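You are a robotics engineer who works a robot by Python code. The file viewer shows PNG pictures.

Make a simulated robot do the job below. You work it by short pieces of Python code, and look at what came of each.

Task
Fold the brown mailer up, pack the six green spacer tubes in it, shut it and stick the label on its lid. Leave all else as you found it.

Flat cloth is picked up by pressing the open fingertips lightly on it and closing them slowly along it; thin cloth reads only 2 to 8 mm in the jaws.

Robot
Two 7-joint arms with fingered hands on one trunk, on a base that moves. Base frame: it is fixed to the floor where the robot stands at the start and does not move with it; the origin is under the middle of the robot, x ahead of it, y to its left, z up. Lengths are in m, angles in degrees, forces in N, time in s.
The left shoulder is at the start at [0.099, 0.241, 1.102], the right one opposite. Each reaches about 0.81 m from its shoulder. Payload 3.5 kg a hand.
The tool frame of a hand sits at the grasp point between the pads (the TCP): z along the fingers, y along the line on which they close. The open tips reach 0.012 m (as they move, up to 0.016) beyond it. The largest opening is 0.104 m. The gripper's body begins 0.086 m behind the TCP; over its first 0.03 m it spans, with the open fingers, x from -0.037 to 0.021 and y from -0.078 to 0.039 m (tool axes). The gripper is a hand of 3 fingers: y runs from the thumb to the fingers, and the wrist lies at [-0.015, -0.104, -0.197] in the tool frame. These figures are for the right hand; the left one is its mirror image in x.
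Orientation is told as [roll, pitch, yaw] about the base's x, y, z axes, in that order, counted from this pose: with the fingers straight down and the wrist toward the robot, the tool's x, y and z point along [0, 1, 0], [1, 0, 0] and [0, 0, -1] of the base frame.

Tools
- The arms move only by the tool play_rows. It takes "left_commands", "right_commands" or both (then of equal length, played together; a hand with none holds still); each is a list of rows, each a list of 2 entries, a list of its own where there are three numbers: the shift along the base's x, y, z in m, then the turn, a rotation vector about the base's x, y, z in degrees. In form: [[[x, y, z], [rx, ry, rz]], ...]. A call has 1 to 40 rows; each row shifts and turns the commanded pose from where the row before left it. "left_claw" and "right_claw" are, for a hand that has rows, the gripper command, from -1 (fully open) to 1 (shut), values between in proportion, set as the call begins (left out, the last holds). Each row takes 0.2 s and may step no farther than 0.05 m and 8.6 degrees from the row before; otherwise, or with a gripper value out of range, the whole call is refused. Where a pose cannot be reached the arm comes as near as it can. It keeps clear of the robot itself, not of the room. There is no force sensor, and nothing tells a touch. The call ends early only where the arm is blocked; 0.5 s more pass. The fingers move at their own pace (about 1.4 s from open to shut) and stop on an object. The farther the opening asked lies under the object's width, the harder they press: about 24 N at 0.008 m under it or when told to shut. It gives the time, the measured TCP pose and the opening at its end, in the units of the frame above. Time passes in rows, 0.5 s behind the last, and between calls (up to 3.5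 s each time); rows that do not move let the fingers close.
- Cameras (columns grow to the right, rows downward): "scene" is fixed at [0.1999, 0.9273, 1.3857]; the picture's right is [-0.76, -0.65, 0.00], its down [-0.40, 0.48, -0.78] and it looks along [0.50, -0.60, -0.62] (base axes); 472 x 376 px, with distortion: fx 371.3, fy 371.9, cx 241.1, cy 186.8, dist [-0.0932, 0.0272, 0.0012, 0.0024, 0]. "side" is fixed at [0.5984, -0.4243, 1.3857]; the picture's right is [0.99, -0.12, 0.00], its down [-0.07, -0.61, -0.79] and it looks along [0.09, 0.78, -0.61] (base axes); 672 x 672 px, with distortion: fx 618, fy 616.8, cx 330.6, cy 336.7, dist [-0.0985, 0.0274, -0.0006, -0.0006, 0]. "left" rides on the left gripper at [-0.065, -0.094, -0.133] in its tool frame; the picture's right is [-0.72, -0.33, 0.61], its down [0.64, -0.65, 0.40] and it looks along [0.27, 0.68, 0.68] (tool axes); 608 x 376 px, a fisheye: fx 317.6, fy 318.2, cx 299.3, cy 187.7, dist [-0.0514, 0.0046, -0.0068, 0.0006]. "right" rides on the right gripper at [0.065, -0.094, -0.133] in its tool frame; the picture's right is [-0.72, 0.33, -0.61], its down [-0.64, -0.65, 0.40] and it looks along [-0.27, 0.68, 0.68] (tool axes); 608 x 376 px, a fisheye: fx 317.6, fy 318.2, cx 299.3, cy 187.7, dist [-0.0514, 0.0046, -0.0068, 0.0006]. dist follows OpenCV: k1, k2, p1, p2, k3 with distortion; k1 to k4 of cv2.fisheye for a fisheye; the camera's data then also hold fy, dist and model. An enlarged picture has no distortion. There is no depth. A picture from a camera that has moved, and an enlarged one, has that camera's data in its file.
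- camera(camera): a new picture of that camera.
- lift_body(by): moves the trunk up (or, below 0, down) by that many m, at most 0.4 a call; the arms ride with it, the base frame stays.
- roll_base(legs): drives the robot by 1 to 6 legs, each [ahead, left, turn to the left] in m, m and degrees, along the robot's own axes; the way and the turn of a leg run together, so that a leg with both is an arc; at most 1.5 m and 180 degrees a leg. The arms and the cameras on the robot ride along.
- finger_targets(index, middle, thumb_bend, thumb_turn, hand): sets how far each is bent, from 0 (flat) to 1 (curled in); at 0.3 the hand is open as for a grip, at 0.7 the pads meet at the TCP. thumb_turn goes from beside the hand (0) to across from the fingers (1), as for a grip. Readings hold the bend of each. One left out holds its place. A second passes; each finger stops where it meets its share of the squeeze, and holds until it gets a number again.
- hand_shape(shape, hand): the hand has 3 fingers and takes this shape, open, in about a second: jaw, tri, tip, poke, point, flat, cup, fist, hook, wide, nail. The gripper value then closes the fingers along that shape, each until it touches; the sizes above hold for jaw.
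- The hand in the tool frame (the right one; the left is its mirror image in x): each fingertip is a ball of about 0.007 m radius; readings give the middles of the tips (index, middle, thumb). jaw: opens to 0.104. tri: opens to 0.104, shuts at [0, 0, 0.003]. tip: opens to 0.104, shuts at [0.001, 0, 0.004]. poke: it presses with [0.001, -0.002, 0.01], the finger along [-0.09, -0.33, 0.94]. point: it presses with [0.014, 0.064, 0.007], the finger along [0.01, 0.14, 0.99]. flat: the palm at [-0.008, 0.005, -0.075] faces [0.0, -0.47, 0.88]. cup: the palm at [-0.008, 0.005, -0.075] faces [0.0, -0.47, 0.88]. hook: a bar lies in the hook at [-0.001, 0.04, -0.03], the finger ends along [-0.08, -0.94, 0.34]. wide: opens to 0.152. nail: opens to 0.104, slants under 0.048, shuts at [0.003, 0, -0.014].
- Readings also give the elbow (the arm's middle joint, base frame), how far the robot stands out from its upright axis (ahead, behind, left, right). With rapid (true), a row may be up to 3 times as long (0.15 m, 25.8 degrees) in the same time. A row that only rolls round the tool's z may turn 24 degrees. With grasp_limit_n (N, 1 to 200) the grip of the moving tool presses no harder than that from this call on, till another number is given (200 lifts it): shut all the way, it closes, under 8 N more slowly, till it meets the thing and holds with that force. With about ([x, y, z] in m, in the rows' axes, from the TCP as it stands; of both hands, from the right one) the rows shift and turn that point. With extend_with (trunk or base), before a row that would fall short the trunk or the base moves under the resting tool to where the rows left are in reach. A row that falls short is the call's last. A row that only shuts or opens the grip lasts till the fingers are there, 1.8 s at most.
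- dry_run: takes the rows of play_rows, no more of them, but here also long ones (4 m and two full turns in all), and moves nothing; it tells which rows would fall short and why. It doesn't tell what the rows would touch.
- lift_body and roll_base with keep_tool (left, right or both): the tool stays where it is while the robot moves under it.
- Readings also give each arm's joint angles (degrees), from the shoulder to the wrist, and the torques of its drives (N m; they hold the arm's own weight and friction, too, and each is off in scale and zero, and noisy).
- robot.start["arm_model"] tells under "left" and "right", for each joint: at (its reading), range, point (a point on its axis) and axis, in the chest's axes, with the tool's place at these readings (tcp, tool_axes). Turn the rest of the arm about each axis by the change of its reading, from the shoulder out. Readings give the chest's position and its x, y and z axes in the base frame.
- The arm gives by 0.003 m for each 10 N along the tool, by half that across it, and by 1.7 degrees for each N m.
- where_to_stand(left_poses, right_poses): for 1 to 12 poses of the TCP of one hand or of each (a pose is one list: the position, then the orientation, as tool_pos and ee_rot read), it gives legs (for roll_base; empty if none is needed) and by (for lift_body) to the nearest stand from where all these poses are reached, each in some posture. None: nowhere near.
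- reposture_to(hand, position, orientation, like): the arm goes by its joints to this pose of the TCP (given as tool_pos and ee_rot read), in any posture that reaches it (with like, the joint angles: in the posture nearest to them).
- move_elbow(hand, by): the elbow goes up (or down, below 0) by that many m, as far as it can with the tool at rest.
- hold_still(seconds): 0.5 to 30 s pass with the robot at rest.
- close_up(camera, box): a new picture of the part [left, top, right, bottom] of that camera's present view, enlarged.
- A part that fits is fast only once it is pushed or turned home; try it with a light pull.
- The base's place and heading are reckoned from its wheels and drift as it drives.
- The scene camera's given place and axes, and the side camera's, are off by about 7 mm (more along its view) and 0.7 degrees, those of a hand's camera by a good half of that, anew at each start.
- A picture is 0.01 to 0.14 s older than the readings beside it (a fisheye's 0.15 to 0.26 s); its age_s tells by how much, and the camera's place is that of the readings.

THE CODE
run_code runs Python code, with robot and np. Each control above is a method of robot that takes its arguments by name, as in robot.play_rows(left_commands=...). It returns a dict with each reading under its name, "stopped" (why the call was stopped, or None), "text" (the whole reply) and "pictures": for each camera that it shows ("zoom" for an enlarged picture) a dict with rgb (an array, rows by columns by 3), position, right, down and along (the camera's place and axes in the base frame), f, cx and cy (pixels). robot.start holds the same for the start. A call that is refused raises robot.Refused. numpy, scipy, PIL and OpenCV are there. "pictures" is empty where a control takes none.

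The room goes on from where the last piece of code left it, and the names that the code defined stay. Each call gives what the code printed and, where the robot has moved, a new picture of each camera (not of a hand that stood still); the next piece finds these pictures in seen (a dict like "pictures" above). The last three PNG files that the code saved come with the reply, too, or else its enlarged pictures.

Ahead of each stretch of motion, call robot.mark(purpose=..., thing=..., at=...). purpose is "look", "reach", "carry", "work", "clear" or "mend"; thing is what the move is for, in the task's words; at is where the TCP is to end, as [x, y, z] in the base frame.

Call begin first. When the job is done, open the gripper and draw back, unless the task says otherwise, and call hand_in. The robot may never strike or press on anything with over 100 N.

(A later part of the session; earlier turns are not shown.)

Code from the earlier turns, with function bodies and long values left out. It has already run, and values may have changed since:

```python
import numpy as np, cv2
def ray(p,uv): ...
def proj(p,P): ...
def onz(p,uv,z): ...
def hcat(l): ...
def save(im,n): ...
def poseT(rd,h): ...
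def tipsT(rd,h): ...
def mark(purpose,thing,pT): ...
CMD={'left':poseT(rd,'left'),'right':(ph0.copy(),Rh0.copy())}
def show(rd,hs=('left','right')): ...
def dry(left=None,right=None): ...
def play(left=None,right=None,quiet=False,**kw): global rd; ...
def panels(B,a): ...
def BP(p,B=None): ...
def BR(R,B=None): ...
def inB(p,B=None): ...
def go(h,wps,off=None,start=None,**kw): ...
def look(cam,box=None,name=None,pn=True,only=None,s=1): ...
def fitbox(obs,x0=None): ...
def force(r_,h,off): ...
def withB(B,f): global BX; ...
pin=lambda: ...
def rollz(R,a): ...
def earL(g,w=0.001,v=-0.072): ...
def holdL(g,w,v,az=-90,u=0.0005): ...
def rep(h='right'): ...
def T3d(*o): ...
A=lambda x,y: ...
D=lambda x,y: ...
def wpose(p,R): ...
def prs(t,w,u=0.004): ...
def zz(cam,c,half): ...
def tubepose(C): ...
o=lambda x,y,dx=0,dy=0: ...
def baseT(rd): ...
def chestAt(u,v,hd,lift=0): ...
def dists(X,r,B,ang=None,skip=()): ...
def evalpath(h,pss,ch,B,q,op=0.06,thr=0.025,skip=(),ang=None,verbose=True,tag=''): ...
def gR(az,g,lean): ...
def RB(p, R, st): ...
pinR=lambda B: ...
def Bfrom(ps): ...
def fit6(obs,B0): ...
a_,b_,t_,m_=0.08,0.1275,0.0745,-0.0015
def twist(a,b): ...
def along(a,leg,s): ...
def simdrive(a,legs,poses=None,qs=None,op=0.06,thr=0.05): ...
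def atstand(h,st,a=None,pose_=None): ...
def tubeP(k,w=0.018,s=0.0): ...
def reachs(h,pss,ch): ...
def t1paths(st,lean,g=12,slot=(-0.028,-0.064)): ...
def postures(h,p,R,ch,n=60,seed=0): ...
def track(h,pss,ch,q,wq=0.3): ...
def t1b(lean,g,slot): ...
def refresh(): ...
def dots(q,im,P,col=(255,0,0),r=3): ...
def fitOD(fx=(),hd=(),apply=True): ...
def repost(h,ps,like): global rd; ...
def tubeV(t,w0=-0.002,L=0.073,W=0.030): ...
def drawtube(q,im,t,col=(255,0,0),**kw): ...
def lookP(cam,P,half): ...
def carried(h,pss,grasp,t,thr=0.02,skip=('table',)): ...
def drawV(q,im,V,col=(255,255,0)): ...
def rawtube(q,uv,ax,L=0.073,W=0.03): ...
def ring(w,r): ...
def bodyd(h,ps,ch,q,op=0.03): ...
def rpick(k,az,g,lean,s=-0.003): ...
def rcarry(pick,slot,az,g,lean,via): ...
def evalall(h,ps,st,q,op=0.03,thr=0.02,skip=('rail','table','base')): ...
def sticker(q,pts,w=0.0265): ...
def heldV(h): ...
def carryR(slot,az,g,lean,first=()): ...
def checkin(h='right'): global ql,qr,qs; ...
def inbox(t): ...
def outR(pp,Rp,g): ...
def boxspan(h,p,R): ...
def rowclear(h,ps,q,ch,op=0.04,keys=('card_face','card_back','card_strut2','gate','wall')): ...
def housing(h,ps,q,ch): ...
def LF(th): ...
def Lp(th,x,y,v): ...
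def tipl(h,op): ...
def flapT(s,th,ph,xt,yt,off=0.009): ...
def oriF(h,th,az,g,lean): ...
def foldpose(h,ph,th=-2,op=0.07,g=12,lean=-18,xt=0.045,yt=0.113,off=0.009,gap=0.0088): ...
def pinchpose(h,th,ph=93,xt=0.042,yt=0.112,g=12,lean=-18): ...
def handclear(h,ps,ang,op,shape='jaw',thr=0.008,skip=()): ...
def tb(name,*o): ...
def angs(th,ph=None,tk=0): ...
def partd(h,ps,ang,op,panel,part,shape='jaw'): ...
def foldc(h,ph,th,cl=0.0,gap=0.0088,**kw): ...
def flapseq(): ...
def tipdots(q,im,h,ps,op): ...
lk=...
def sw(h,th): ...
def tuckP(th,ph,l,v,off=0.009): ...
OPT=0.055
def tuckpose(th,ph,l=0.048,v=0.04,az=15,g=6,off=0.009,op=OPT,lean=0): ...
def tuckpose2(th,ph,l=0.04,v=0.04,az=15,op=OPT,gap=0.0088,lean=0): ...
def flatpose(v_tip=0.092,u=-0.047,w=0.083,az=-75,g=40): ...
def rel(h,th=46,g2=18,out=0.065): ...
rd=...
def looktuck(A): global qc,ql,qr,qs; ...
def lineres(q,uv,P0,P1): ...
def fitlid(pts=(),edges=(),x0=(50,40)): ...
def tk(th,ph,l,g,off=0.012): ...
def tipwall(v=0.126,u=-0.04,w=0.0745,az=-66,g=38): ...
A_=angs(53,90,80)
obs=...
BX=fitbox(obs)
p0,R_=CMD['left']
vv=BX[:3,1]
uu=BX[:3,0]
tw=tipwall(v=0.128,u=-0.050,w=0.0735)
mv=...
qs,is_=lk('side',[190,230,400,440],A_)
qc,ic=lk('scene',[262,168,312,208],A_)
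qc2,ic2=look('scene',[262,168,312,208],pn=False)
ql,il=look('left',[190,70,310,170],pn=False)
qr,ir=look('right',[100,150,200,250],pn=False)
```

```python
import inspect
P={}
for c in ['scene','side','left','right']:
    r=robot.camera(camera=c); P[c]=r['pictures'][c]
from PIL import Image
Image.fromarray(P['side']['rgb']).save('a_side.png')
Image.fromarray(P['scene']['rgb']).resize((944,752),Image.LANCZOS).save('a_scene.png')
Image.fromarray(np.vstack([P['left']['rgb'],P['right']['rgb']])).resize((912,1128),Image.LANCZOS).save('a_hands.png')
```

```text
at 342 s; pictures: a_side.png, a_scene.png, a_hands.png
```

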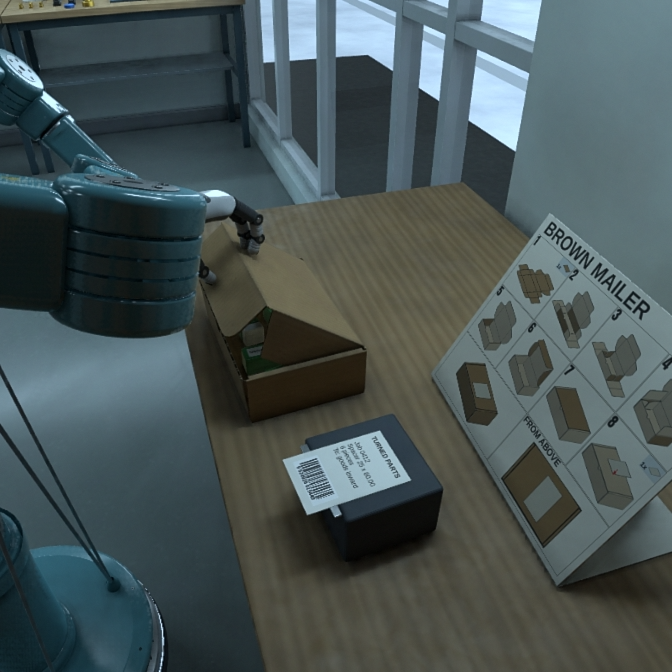

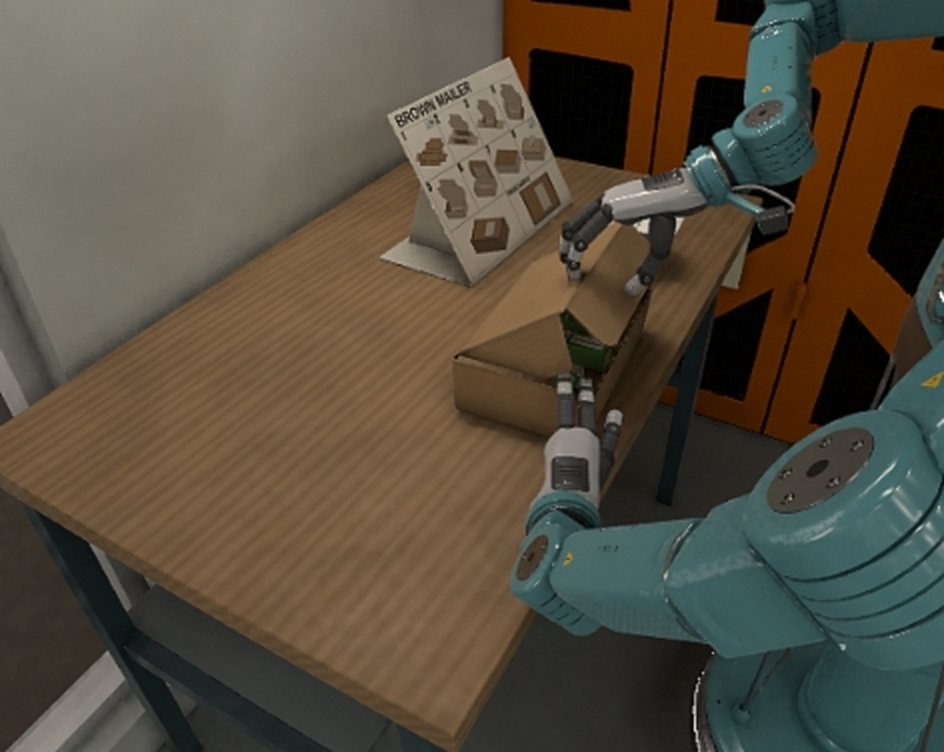

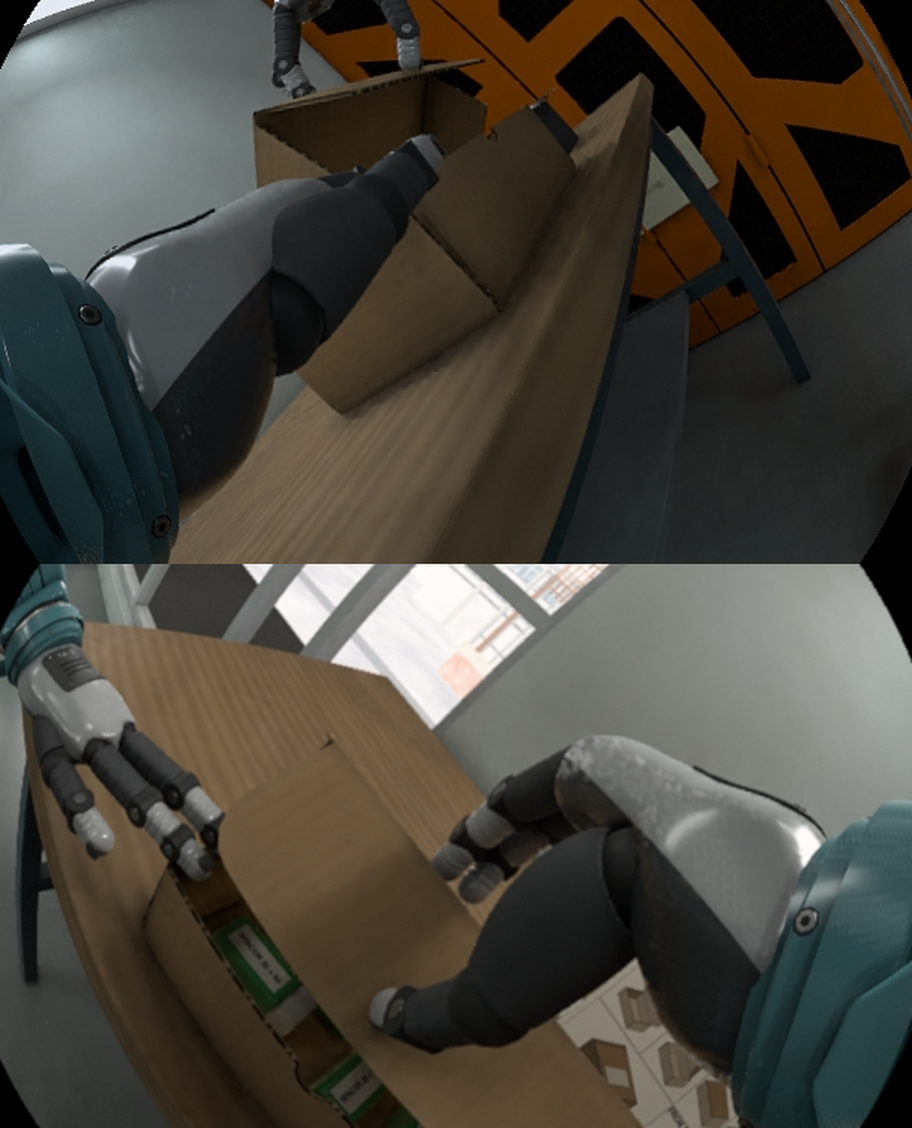

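```python
qc,ic=look('scene',[262,168,312,218],pn=False)
qr,ir=look('right',[90,130,190,230],pn=False)
save(hcat([ic,ir]),'a.png')
qs,is_=look('side',[180,210,400,430],pn=False); qc2,ic2=look('scene',[215,105,335,225],pn=False)
save(hcat([is_,ic2]),'b.png')
print(ic.shape,ir.shape,is_.shape,ic2.shape)
show(rd)
```

```text
(376, 472, 3) (608, 608, 3) (672, 672, 3) (376, 472, 3)
left T [-0.114  -0.0027  0.001 ] err [ 2.  -6.1  2.7] rot [ 0.4  0.2 -0.6] w 0.0 q [50, 53, -96, 72, 15, 45, 36]
   tips [[-0.0992, -0.0638, 0.0799], [-0.0735, -0.0636, 0.0804], [-0.1443, -0.034, 0.0721]] bend [0.0, 0.0, 0.7, 0.0] tq [6.36, 9.32, 1.7, -1.3, -0.07, -0.21, -0.02]
right T [-0.0777 -0.1527  0.1571] err [ 0.6 -0.7  3.3] rot [0.2 0.3 0. ] w 0.0536 q [83, 17, -107, 113, 13, -70, 93]
   tips [[-0.0506, -0.1319, 0.1645], [-0.043, -0.1472, 0.1645], [-0.1065, -0.1677, 0.143]] bend [0.5, 0.49, 0.49, 1.0] tq [9.37, 1.06, 3.96, 0.36, -0.38, -0.33, -0.14]
at 342 s; pictures: a.png, b.png
```

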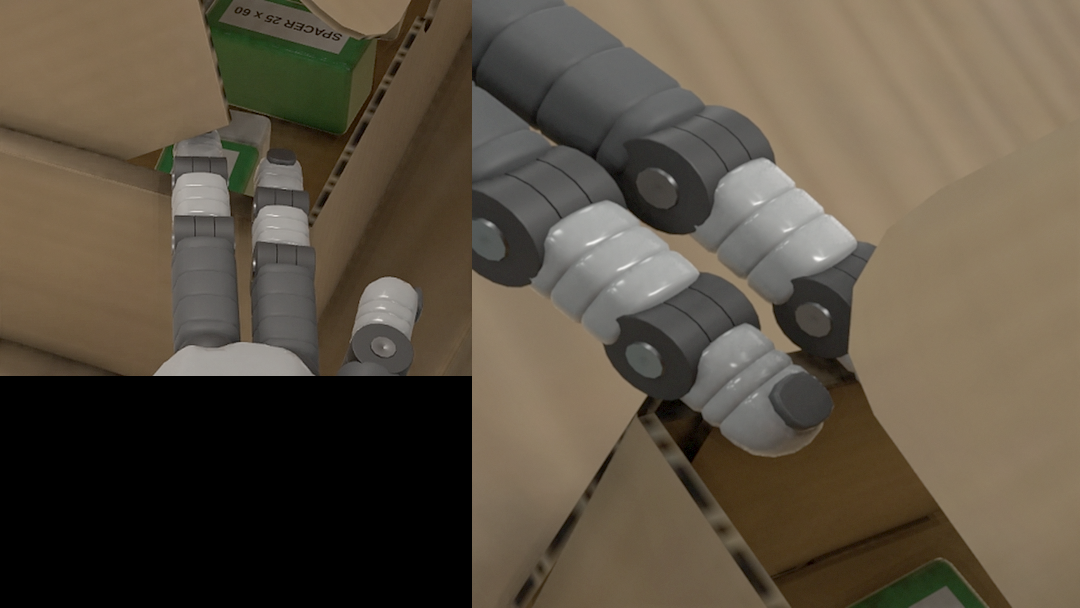

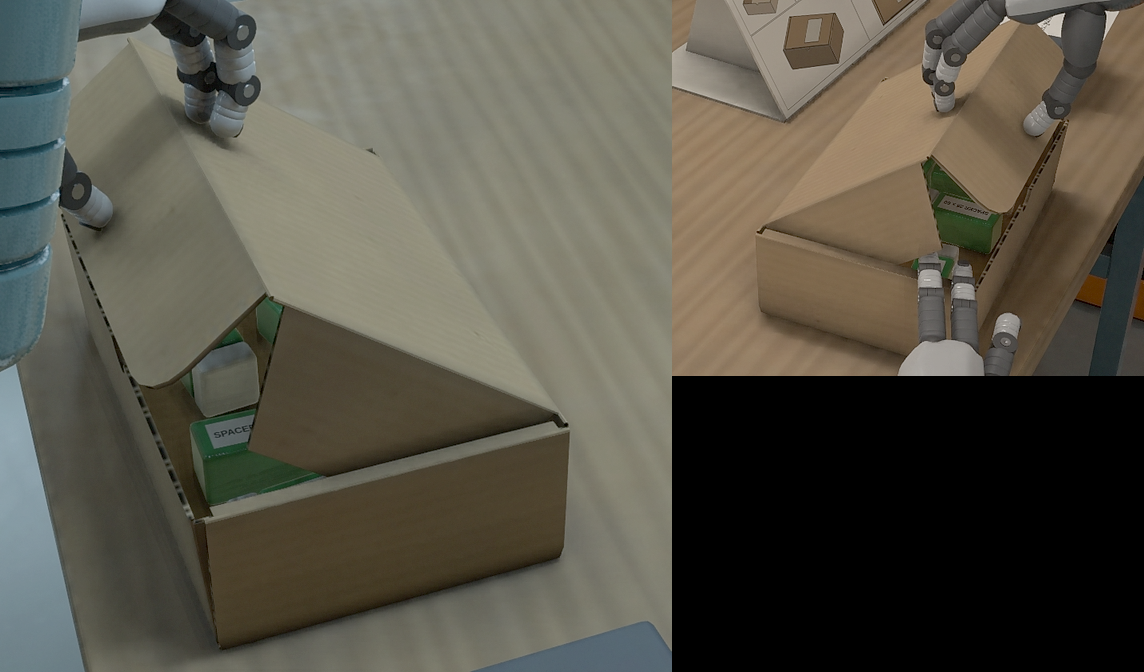

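```python
obs=[(qs,(220,647),(-a_,-b_,m_)),(qs,(207,521),(-a_,-b_,t_)),(qs,(568,428),(a_,-b_,t_)),(qs,(562,556),(a_,-b_,m_)),(qc2,(85,233),(a_,b_,t_)),(qc2,(88,311),(a_,b_,m_))]
B6=fit6(obs,BX); Bn=fitbox(obs)
BX=Bn
print([inB(t).round(4) for t in tipsT(rd,'left')],[inB(t).round(4) for t in tipsT(rd,'right')])
x=fitlid(pts=[(qs,(270,296),-1),(qs,(129,39),1),(qc2,(928-672,156),1)],edges=[(qs,(125,365)),(qc2,(1035-672,180))],x0=(53,80))
print(force(rd,'left',np.array([0.011,0.1067,-0.02])),force(rd,'right',np.zeros(3)))
# flap corner
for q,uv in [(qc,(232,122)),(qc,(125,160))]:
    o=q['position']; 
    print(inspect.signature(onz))
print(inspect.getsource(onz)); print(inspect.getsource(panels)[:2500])
```

```text
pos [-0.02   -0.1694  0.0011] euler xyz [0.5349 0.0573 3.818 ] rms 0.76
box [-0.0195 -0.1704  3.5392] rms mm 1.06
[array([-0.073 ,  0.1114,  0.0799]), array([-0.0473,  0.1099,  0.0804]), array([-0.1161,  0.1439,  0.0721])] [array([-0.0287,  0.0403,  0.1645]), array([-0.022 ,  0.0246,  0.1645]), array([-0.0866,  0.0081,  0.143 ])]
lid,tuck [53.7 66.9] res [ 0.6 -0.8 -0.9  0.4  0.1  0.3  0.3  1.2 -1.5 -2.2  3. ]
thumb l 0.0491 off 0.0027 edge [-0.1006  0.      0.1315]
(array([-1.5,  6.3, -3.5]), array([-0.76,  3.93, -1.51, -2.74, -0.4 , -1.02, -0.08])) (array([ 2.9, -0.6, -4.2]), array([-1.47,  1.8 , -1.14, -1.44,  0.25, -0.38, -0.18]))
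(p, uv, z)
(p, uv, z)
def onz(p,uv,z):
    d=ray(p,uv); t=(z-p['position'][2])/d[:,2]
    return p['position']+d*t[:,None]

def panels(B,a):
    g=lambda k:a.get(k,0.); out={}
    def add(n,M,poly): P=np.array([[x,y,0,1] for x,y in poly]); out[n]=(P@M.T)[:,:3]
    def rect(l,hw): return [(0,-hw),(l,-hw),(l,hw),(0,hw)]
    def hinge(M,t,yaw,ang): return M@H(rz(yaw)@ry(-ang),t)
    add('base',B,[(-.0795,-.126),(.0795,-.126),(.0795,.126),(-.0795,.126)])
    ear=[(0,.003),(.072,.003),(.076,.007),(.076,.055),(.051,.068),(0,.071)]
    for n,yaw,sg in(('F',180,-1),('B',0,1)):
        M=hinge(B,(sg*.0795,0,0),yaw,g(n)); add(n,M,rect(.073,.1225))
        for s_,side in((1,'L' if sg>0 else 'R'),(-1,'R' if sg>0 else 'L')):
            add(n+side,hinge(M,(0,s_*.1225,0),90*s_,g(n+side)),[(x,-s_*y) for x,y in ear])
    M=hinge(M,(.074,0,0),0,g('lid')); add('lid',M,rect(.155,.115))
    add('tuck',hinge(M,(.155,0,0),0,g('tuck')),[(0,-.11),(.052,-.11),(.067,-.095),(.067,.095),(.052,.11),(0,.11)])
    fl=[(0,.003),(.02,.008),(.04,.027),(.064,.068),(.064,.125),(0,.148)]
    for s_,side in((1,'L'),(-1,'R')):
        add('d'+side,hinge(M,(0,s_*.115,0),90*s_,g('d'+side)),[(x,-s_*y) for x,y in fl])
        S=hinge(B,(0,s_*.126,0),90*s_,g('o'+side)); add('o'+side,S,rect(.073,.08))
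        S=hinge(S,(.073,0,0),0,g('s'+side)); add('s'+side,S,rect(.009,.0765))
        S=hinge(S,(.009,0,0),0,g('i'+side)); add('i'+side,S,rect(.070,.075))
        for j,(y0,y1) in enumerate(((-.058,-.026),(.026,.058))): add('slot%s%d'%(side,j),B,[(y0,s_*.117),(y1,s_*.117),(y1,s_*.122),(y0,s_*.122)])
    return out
at 342 s; pictures: none, as the robot has not moved
```

```python
print('now',poseT(rd,'right')[0],CMD['right'][0])
for th,ph,l in[(53.7,75,0.0485),(50,80,0.048),(49,85,0.048),(48,88,0.048),(48,100,0.046),(53,112,0.044),(60,112,0.042),(66,112,0.04),(71,108,0.038)]:
    p,R,g=tuckpose2(th,ph,l,0.008,az=22); print(th,ph,p.round(4),round(g,1),tuckP(th,ph,l,0.008).round(4),'edge',tuckP(th,ph,0.067,0,0).round(4))
print(poseT(rd,'left')[0],CMD['left'][0])
print(tipwall(0.110,-0.047,0.080,az=-68)[0],tipwall(0.125,-0.047,0.0735,az=-68)[0])
print(tipwall(0.110,-0.047,0.080,az=-68)[1].round(3),CMD['left'][1].round(3))
```

```text
now [-0.0777 -0.1527  0.1571] [-0.0783 -0.152   0.1538]
53.7 75 [-0.0781 -0.1543  0.1573] 21.3 [-0.0864  0.008   0.1425] edge [-0.0952  0.      0.1239]
50 80 [-0.0707 -0.1537  0.1638] 20.0 [-0.0793  0.008   0.1497] edge [-0.0881  0.      0.1306]
49 85 [-0.0675 -0.1537  0.1637] 21.3 [-0.0758  0.008   0.1488] edge [-0.0832  0.      0.1291]
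48 88 [-0.0648 -0.1535  0.1644] 21.6 [-0.073   0.008   0.1494] edge [-0.0797  0.      0.1295]
48 100 [-0.0567 -0.1529  0.1577] 20.2 [-0.0652  0.008   0.1435] edge [-0.0687  0.      0.1209]
53 112 [-0.0533 -0.1527  0.1414] 20.2 [-0.0619  0.008   0.1271] edge [-0.0591  0.      0.1026]
60 112 [-0.0592 -0.1534  0.1272] 23.5 [-0.067   0.008   0.1112] edge [-0.0616  0.      0.0852]
66 112 [-0.0629 -0.1539  0.1148] 26.2 [-0.07    0.008   0.0974] edge [-0.0619  0.      0.0701]
71 108 [-0.0678 -0.1545  0.1053] 28.6 [-0.0742  0.008   0.0866] edge [-0.0657  0.      0.0575]
[-0.114  -0.0027  0.001 ] [-0.116   0.0034 -0.0018]
[-0.1141 -0.0035 -0.0015] [-0.115   0.0114 -0.008 ]
[[ 0.902  0.34   0.265]
 [ 0.431 -0.711 -0.556]
 [ 0.     0.616 -0.788]] [[ 0.903  0.339  0.265]
 [ 0.431 -0.711 -0.556]
 [ 0.     0.616 -0.788]]
at 342 s; pictures: none, as the robot has not moved
```

```python
p,R,g=tuckpose2(48.5,86,0.048,0.008,az=22)
pl,Rl=poseT(rd,'left')
tl=(pl+np.array([-0.002,-0.001,0.0]),CMD['left'][1])
mark('mend','lid of the mailer (free the left fingertip from the dust flap)',p)
play(left=go('left',[tl],n=3),right=go('right',[(p,R)],n=3))
print(force(rd,'left',np.array([0.011,0.1067,-0.02]))[0],force(rd,'right',np.zeros(3))[0])
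qc,ic=look('scene',[262,168,312,218],pn=False)
qs,is_=look('side',[180,210,400,430],pn=False); qc2,ic2=look('scene',[215,105,335,225],pn=False)
save(hcat([is_,np.vstack([ic2,ic])]),'b.png')
```

```text
left T [-0.1144 -0.0053  0.0045] err [ 1.6 -1.7  3.5] rot [-0.3  0.  -0.3] w 0.0961 q [49, 53, -96, 73, 16, 44, 35]
   tips [[-0.0991, -0.0634, 0.0784], [-0.0737, -0.0645, 0.0894], [-0.1448, -0.036, 0.0759]] bend [0.05, 0.0, 0.7, 0.0] tq [6.65, 5.1, 2.49, 0.68, -0.03, 0.16, -0.01]
right T [-0.0682 -0.1536  0.167 ] err [-1.9 -0.   2.7] rot [0.1 0.7 0.2] w 0.0573 q [83, 17, -106, 113, 11, -71, 94]
   tips [[-0.0398, -0.1337, 0.1749], [-0.0337, -0.149, 0.1755], [-0.0995, -0.1681, 0.1508]] bend [0.48, 0.49, 0.47, 1.0] tq [10.43, 1.39, 4.66, -0.41, -0.95, -0.44, -0.15]
[ 0.4 -0.8 -2.8] [ 5.8  0.3 -3.6]
at 344 s; pictures: scene, right, left, side, b.png
```

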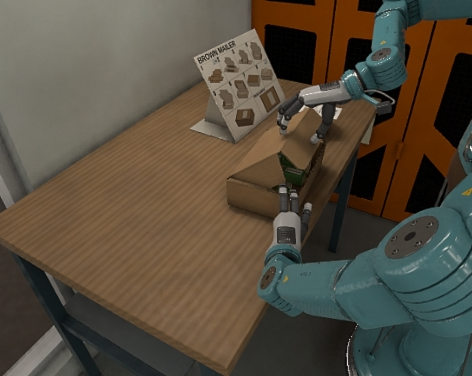

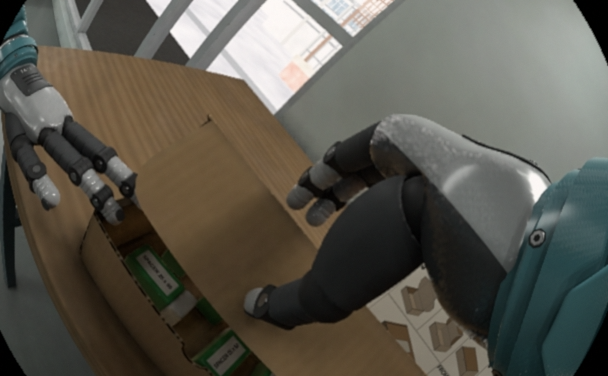

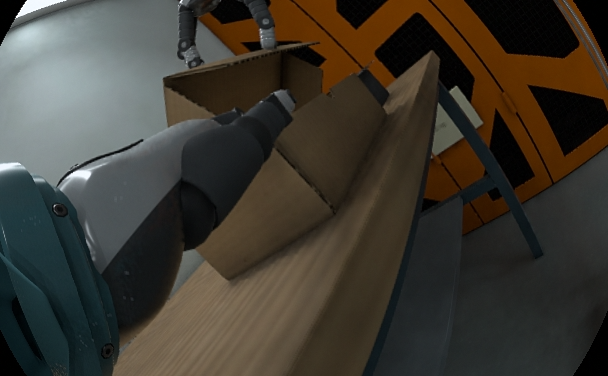

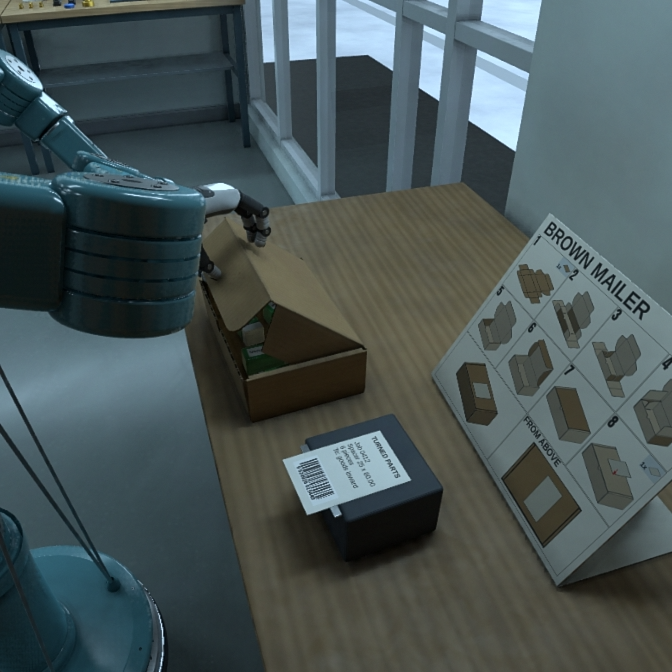

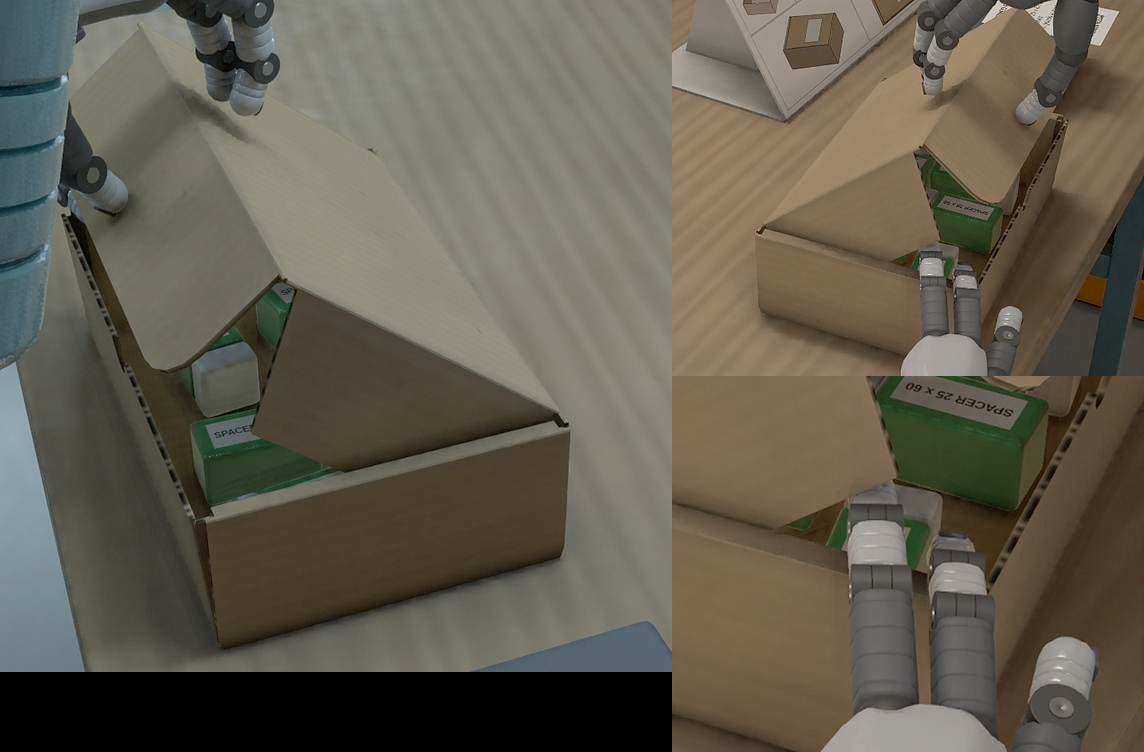

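```python
pl,Rl=poseT(rd,'left')
print([(Rl.T@(t-pl)).round(4) for t in tipsT(rd,'left')],[inB(t).round(4) for t in tipsT(rd,'left')])
print(rd['text'][:1500])
qr,ir=look('right',[95,150,175,230],pn=False)
ql,il=look('left',[190,70,300,150],pn=False)
qc,ic=look('scene',[272,175,296,199],pn=False)
save(hcat([ir,il]),'a.png'); save(cv2.resize(ic,None,fx=2,fy=2,interpolation=cv2.INTER_CUBIC),'b.png')
x=fitlid(pts=[(qs,(283,278),-1),(qs,(140,25),1),(qc2,(921-672,147),1)],edges=[],x0=(53,80))
```

```text
[array([-0.0111,  0.0921, -0.0214]), array([ 0.0114,  0.1083, -0.0227]), array([-0.0407,  0.0558, -0.0468])] [array([-0.0728,  0.1118,  0.0784]), array([-0.0475,  0.1091,  0.0894]), array([-0.1167,  0.1419,  0.0759])]
t: 343.6
left_tool_pos: [0.4789, 0.4392, 0.8062]
left_ee_rot: [-0.2, -38.3, -53.0]
left_gripper_width: 0.0961
left_shape: flat
left_bend: [0.05, 0.0, 0.7, 0.0]
left_fingertips: [[-0.0111, 0.0921, -0.0214], [0.0114, 0.1083, -0.0227], [-0.0407, 0.0558, -0.0468]]
left_joint angles: [49.1, 52.7, -95.5, 73.3, 15.5, 44.0, 34.9]
left_joint torques: [6.65, 5.1, 2.49, 0.68, -0.03, 0.16, -0.01]
left_elbow: [0.1906, 0.6413, 1.106]
right_tool_pos: [0.5541, 0.3033, 0.9687]
right_ee_rot: [0.4, -20.7, 37.2]
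right_gripper_width: 0.0573
right_shape: jaw
right_bend: [0.48, 0.49, 0.47, 1.0]
right_fingertips: [[0.0057, 0.0348, 0.0047], [-0.0108, 0.034, 0.0037], [0.0004, -0.038, 0.0029]]
right_joint angles: [83.0, 17.2, -106.0, 112.7, 11.4, -70.7, 94.0]
right_joint torques: [10.43, 1.39, 4.66, -0.41, -0.95, -0.44, -0.15]
right_elbow: [0.5114, -0.0709, 1.191]
left joints allow a turn about the tool's z of: [230.0, -50.0]
right joints allow a turn about the tool's z of: [110.0, -180.0]
trunk travel left (down, up): [-0.353, 0.401]
robot x, y, heading: [0.1074, 0.1468, 13.6]
stands out: [0.525, 0.24, 0.526, 0.363]
chest position: [0.138, 0.153, 1.2582]
chest axes: [[0.9686, 0.2324, -0.0886], [-0.2333, 0.9724, 0.0001], [0.0861, 0.0206, 0.9961]]
lid,tuck [50.5 80. ] res [ 0.4 -0.8 -1.  -0.2  0.4  0.8  0.7  0.7 -0.6]
thumb l 0.0461 off 0.0108 edge [-0.0886  0.      0.129 ]
at 344 s; pictures: a.png, b.png
```

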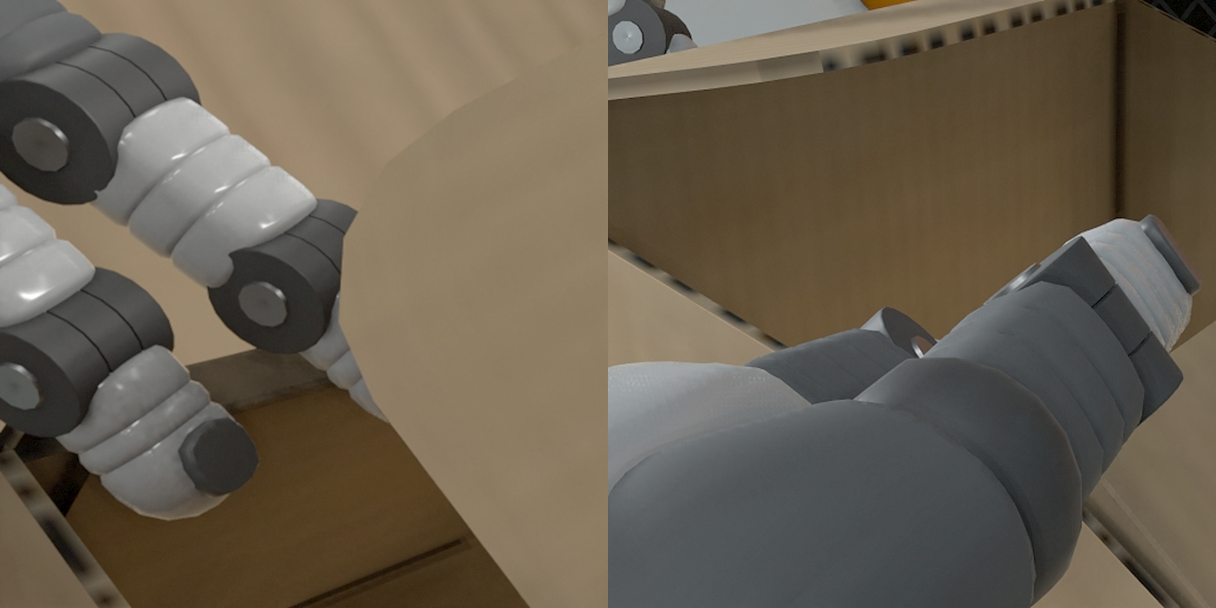

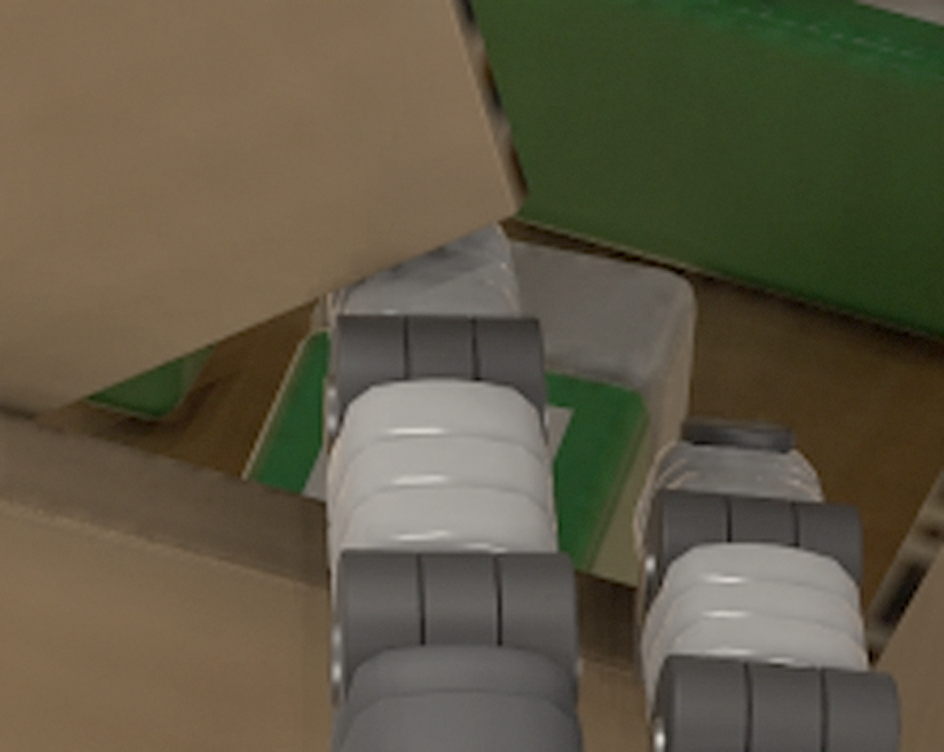

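```python
def onv(q,uv,v):
    o=inB(q['position']); d=BX[:3,:3].T@ray(q,uv)[0]; return o+d*(v-o[1])/d[1]
E=[onv(qc,np.array(uv)/2,0.1165) for uv in[(521,207),(345,285),(45,415),(465,5)]]
print(np.round(E,4))
tp=tipsT(rd,'left'); print(proj(qc,tp)*2)
print([Lp(50.5,x,y,0.115).round(4) for x,y in[(0.064,0.125),(0.064,0.068)]])
print('walltop',[onv(qc,np.array(uv)/2,v).round(4) for uv,v in[((200,465),0.1165),((200,545),0.1275)]])
print('nail idx',proj(qr,tp))
print(qc['position'],inB(qc['position']))
im=cv2.resize(ic,None,fx=2,fy=2,interpolation=cv2.INTER_CUBIC)
g=cv2.cvtColor(im,cv2.COLOR_RGB2LAB); cl=cv2.createCLAHE(4,(4,4)); g[...,0]=cl.apply(g[...,0]); im2=cv2.cvtColor(g,cv2.COLOR_LAB2RGB)
save(cv2.resize(im2[150:450,250:650],None,fx=2.5,fy=2.5,interpolation=cv2.INTER_CUBIC),'a.png')
```

```text
[[-0.0567  0.1165  0.1044]
 [-0.0437  0.1165  0.093 ]
 [-0.0206  0.1165  0.0733]
 [-0.0514  0.1165  0.121 ]]
[[ 728.2504  505.2941]
 [ 426.0545  281.1408]
 [1176.5815  937.647 ]]
[array([-0.0552,  0.115 ,  0.1041]), array([-0.0112,  0.115 ,  0.0679])]
walltop [array([-0.0332,  0.1165,  0.0725]), array([-0.0374,  0.1275,  0.0744])]
nail idx [[ 171.2745  466.3278]
 [ 415.3186  375.3872]
 [-482.3791  367.7732]]
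[-0.3076  0.5327  0.5853] [-0.2441  0.7196  0.5853]
at 344 s; pictures: a.png
```

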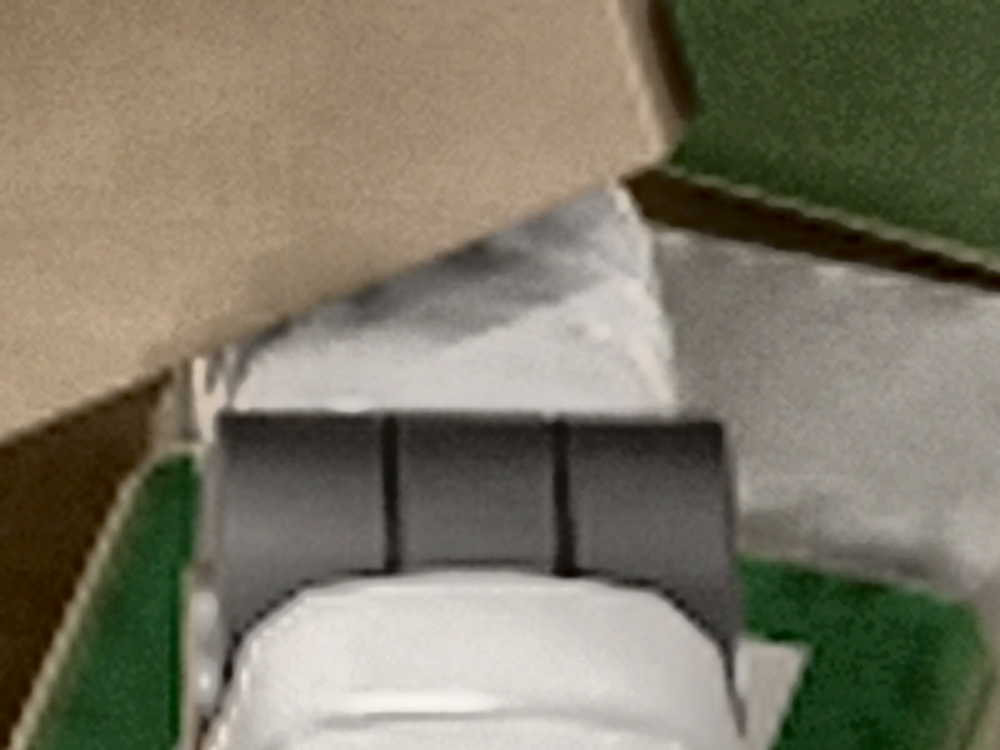

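```python
pl,Rl=poseT(rd,'left')
tl=(pl+BX[:3,:3]@np.array([-0.002,-0.004,-0.005]),CMD['left'][1])
mark('mend','left fingertip caught at the dust flap',tl[0])
play(left=go('left',[tl],n=2))
pl,Rl=poseT(rd,'left')
print([(Rl.T@(t-pl)).round(4) for t in tipsT(rd,'left')],[inB(t).round(4) for t in tipsT(rd,'left')])
print(force(rd,'left',np.array([0.011,0.1067,-0.02]))[0],force(rd,'right',np.zeros(3))[0])
qc,ic=look('scene',[272,175,296,199],pn=False)
qr,ir=look('right',[95,150,175,230],pn=False)
save(hcat([cv2.resize(ic,None,fx=1.6,fy=1.6,interpolation=cv2.INTER_CUBIC),ir]),'b.png')
```

```text
left T [-0.1147 -0.0101  0.0004] err [ 1.5 -0.6  0.9] rot [-0.1 -0.  -0.3] w 0.0 q [49, 52, -95, 74, 16, 43, 34]
   tips [[-0.1, -0.0703, 0.0765], [-0.074, -0.07, 0.0825], [-0.1452, -0.041, 0.0716]] bend [0.01, 0.0, 0.7, 0.0] tq [8.88, 5.51, 3.17, 1.62, 0.17, 0.37, 0.12]
[array([-0.0123,  0.0948, -0.0224]), array([ 0.0114,  0.107 , -0.0205]), array([-0.0407,  0.0558, -0.0468])] [array([-0.0741,  0.1049,  0.0765]), array([-0.0481,  0.1036,  0.0825]), array([-0.1174,  0.137 ,  0.0716])]
[ 1.4 -1.2 -1.2] [ 6.8  1.4 -3.6]
at 344 s; pictures: scene, right, left, side, b.png
```

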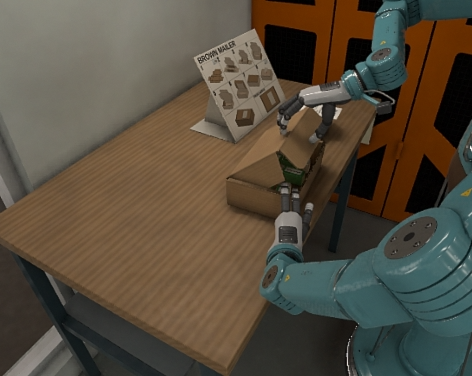

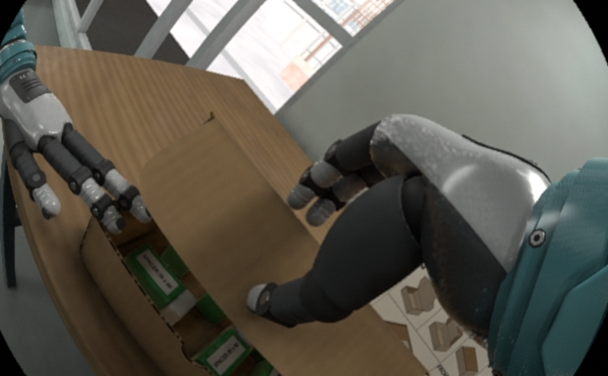

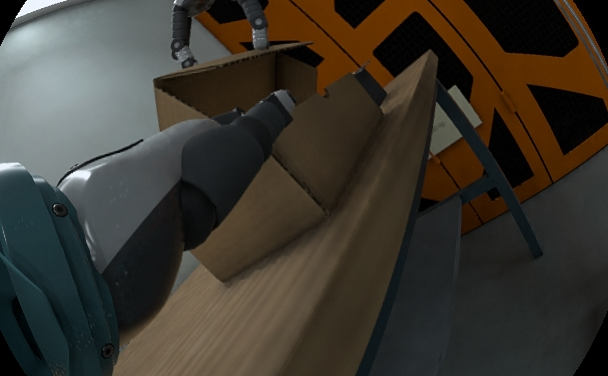

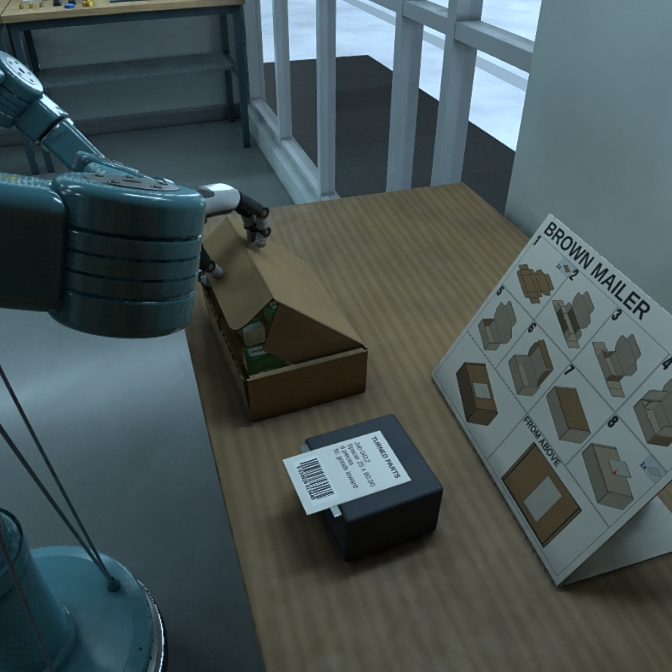

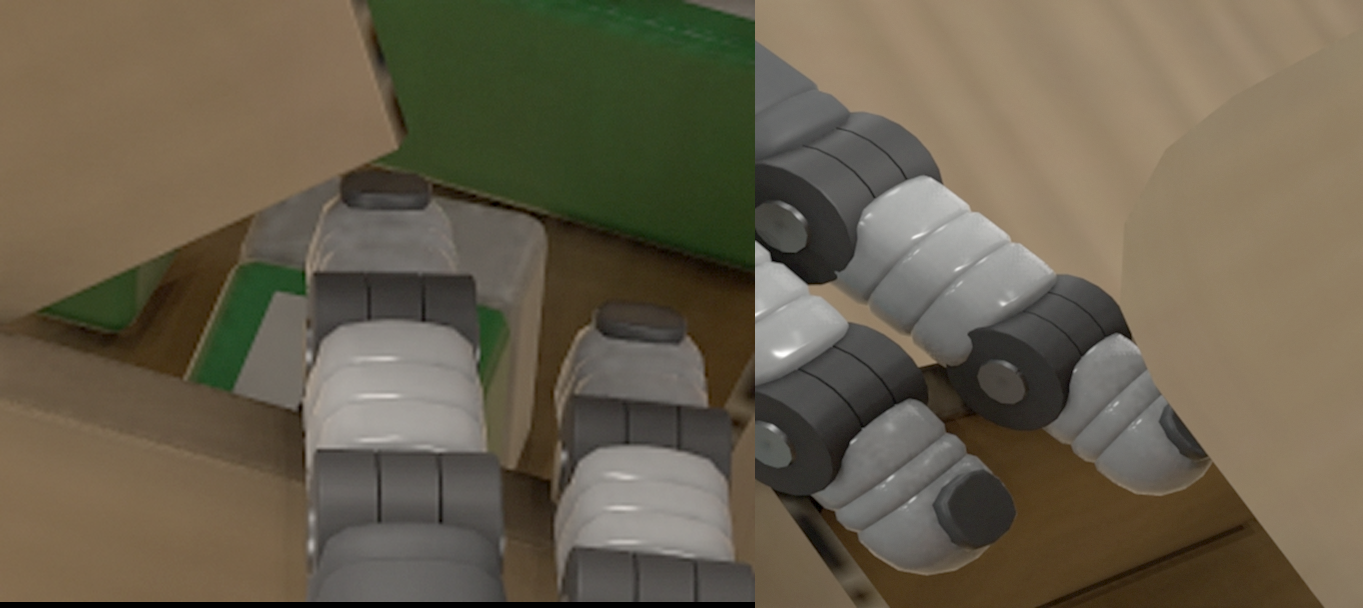

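```python
qs,is_=look('side',[180,210,400,430],pn=False); qc2,ic2=look('scene',[215,105,335,225],pn=False)
save(hcat([is_,cv2.resize(ic2,None,fx=1.5,fy=1.5,interpolation=cv2.INTER_CUBIC)]),'b.png')
E=[onv(qc,np.array(uv)/1.6,0.1165) for uv in[(400,148),(20,320),(358,5)]]
print(np.round(E,4))
print([onv(qc,np.array(uv)/1.6,v).round(4) for uv,v in[((150,365),0.1165),((150,425),0.1275)]])
```

```text
[[-0.055   0.1165  0.1058]
 [-0.019   0.1165  0.0742]
 [-0.0501  0.1165  0.1205]]
[array([-0.0322,  0.1165,  0.073 ]), array([-0.0363,  0.1275,  0.0753])]
at 344 s; pictures: b.png
```

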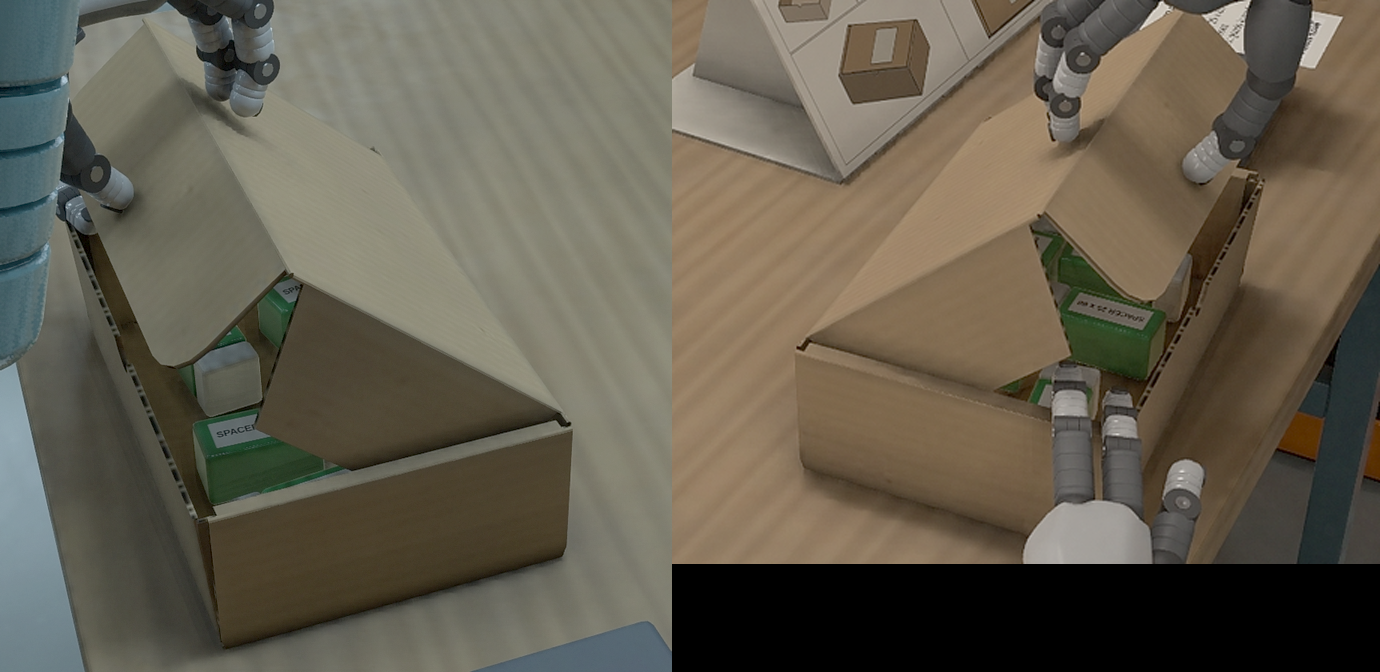

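```python
S=lambda x,y:((x-672)/1.5,y/1.5)
obs=[(qs,(224,646),(-a_,-b_,m_)),(qs,(209,519),(-a_,-b_,t_)),(qs,(572,427),(a_,-b_,t_)),(qs,(565,554),(a_,-b_,m_)),(qc2,S(797,350),(a_,b_,t_)),(qc2,S(802,466),(a_,b_,m_))]
BX=fitbox(obs)
x=fitlid(pts=[(qs,(289,272),-1),(qs,(146,20),1),(qc2,S(1040,215),1)],edges=[(qc2,S(1172,265))],x0=(50,85))
print([inB(t).round(4) for t in tipsT(rd,'left')])
tipM=np.array([0.0114,0.1067,-0.020])
def lpose(u,v,w,az): R=gR(az,38,0); return BP(np.array([u,v,w])-R@tipM),BR(R)
wps=[lpose(-0.0545,0.109,0.0875,-66),lpose(-0.054,0.127,0.0875,-61),lpose(-0.052,0.1275,0.075,-61)]
ps=go('left',wps[:1],n=1); ps+=go('left',wps[1:2],start=ps[-1],n=2); ps+=go('left',wps[2:],start=ps[-1],n=2)
for p,R in ps: print(inB(p+R@tipM).round(4),inB(p+R@[-0.0123,0.0948,-0.0224]).round(4),inB(p+R@[-0.0407,0.0558,-0.0468]).round(4))
print(dry(left=ps))
```

```text
box [-0.0182 -0.1701  3.64  ] rms mm 1.09
lid,tuck [49.6 85. ] res [ 0.9 -0.9 -1.  -0.6  0.5  0.8  0.8  0.9 -0.8  0. ]
thumb l 0.0463 off 0.0128 edge [-0.0838  0.      0.1275]
[array([-0.0753,  0.1047,  0.0765]), array([-0.0493,  0.1034,  0.0825]), array([-0.1185,  0.1369,  0.0716])]
[-0.0545  0.109   0.0875] [-0.0806  0.1093  0.0821] [-0.1251  0.1395  0.0773]
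[-0.0542  0.1179  0.0875] [-0.0803  0.1171  0.0821] [-0.1261  0.1454  0.0773]
[-0.054   0.127   0.0875] [-0.08    0.125   0.0821] [-0.127   0.1513  0.0773]
[-0.053   0.1272  0.0812] [-0.079   0.1253  0.0758] [-0.126   0.1515  0.071 ]
[-0.052   0.1275  0.075 ] [-0.078   0.1255  0.0696] [-0.125   0.1518  0.0648]
DRY: every row is in reach
left fingertips at the last pose, as now bent (base frame): [[0.499, 0.397, 0.872], [0.523, 0.405, 0.878], [0.447, 0.41, 0.867]]
{'stopped': None, 'text': 'every row is in reach\nleft fingertips at the last pose, as now bent (base frame): [[0.499, 0.397, 0.872], [0.523, 0.405, 0.878], [0.447, 0.41, 0.867]]', 'every row is in reach': '', 'left fingertips at the last pose, as now bent (base frame)': [[0.499, 0.397, 0.872], [0.523, 0.405, 0.878], [0.447, 0.41, 0.867]], 'pictures': {}}
at 344 s; pictures: scene, side
```

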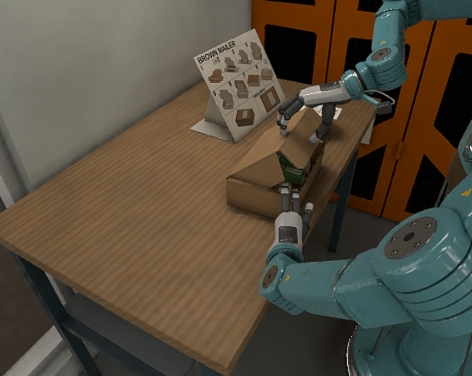

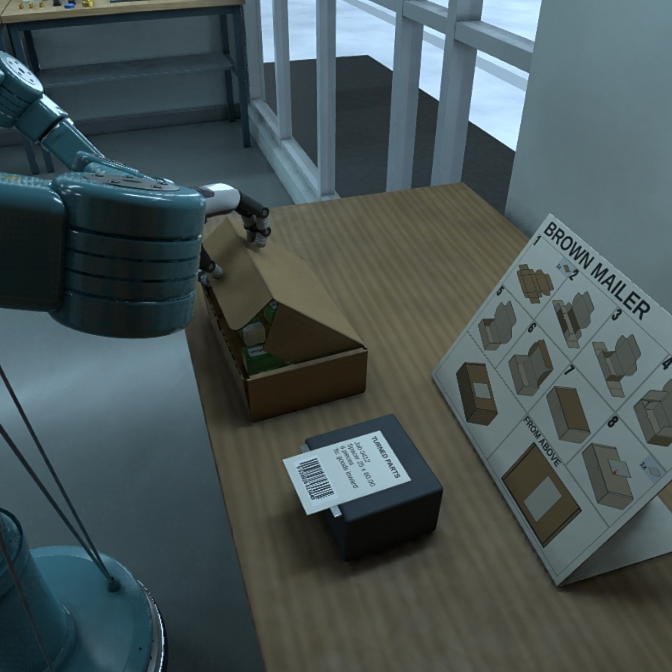

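```python
wps[2]=lpose(-0.043,0.1272,0.0755,-61)
ps=go('left',wps[:1],n=1); ps+=go('left',wps[1:2],start=ps[-1],n=2); ps+=go('left',[lpose(-0.045,0.1275,0.0865,-61)],start=ps[-1],n=1); ps+=go('left',wps[2:],start=ps[-1],n=2)
mark('mend','mailer (left fingers out from under the flap, onto the side wall)',ps[-1][0])
play(left=ps)
print([inB(t).round(4) for t in tipsT(rd,'left')])
print(force(rd,'left',tipM)[0],force(rd,'right',np.zeros(3))[0])
qc,ic=look('scene',[266,172,306,212],pn=False)
qs,is_=look('side',[180,210,400,430],pn=False); qc2,ic2=look('scene',[215,105,335,225],pn=False)
save(hcat([is_,np.vstack([ic2,ic])]),'b.png')
```

```text
left T [-0.1153  0.0078 -0.0024] err [ 2.2 -0.6  3.5] rot [-0.3 -0.2 -0.7] w 0.0 q [43, 55, -90, 76, 21, 40, 29]
   tips [[-0.0936, -0.05, 0.0798], [-0.0681, -0.047, 0.0796], [-0.1421, -0.0262, 0.0689]] bend [0.0, 0.0, 0.7, 0.0] tq [6.75, 4.92, 3.14, 0.34, 0.11, 0.12, 0.04]
[array([-0.0676,  0.1246,  0.0798]), array([-0.042 ,  0.126 ,  0.0796]), array([-0.1145,  0.1515,  0.0689])]
[ 2.2 -1.9 -2.6] [ 5.5  1.9 -3.3]
at 346 s; pictures: scene, left, side, b.png
```

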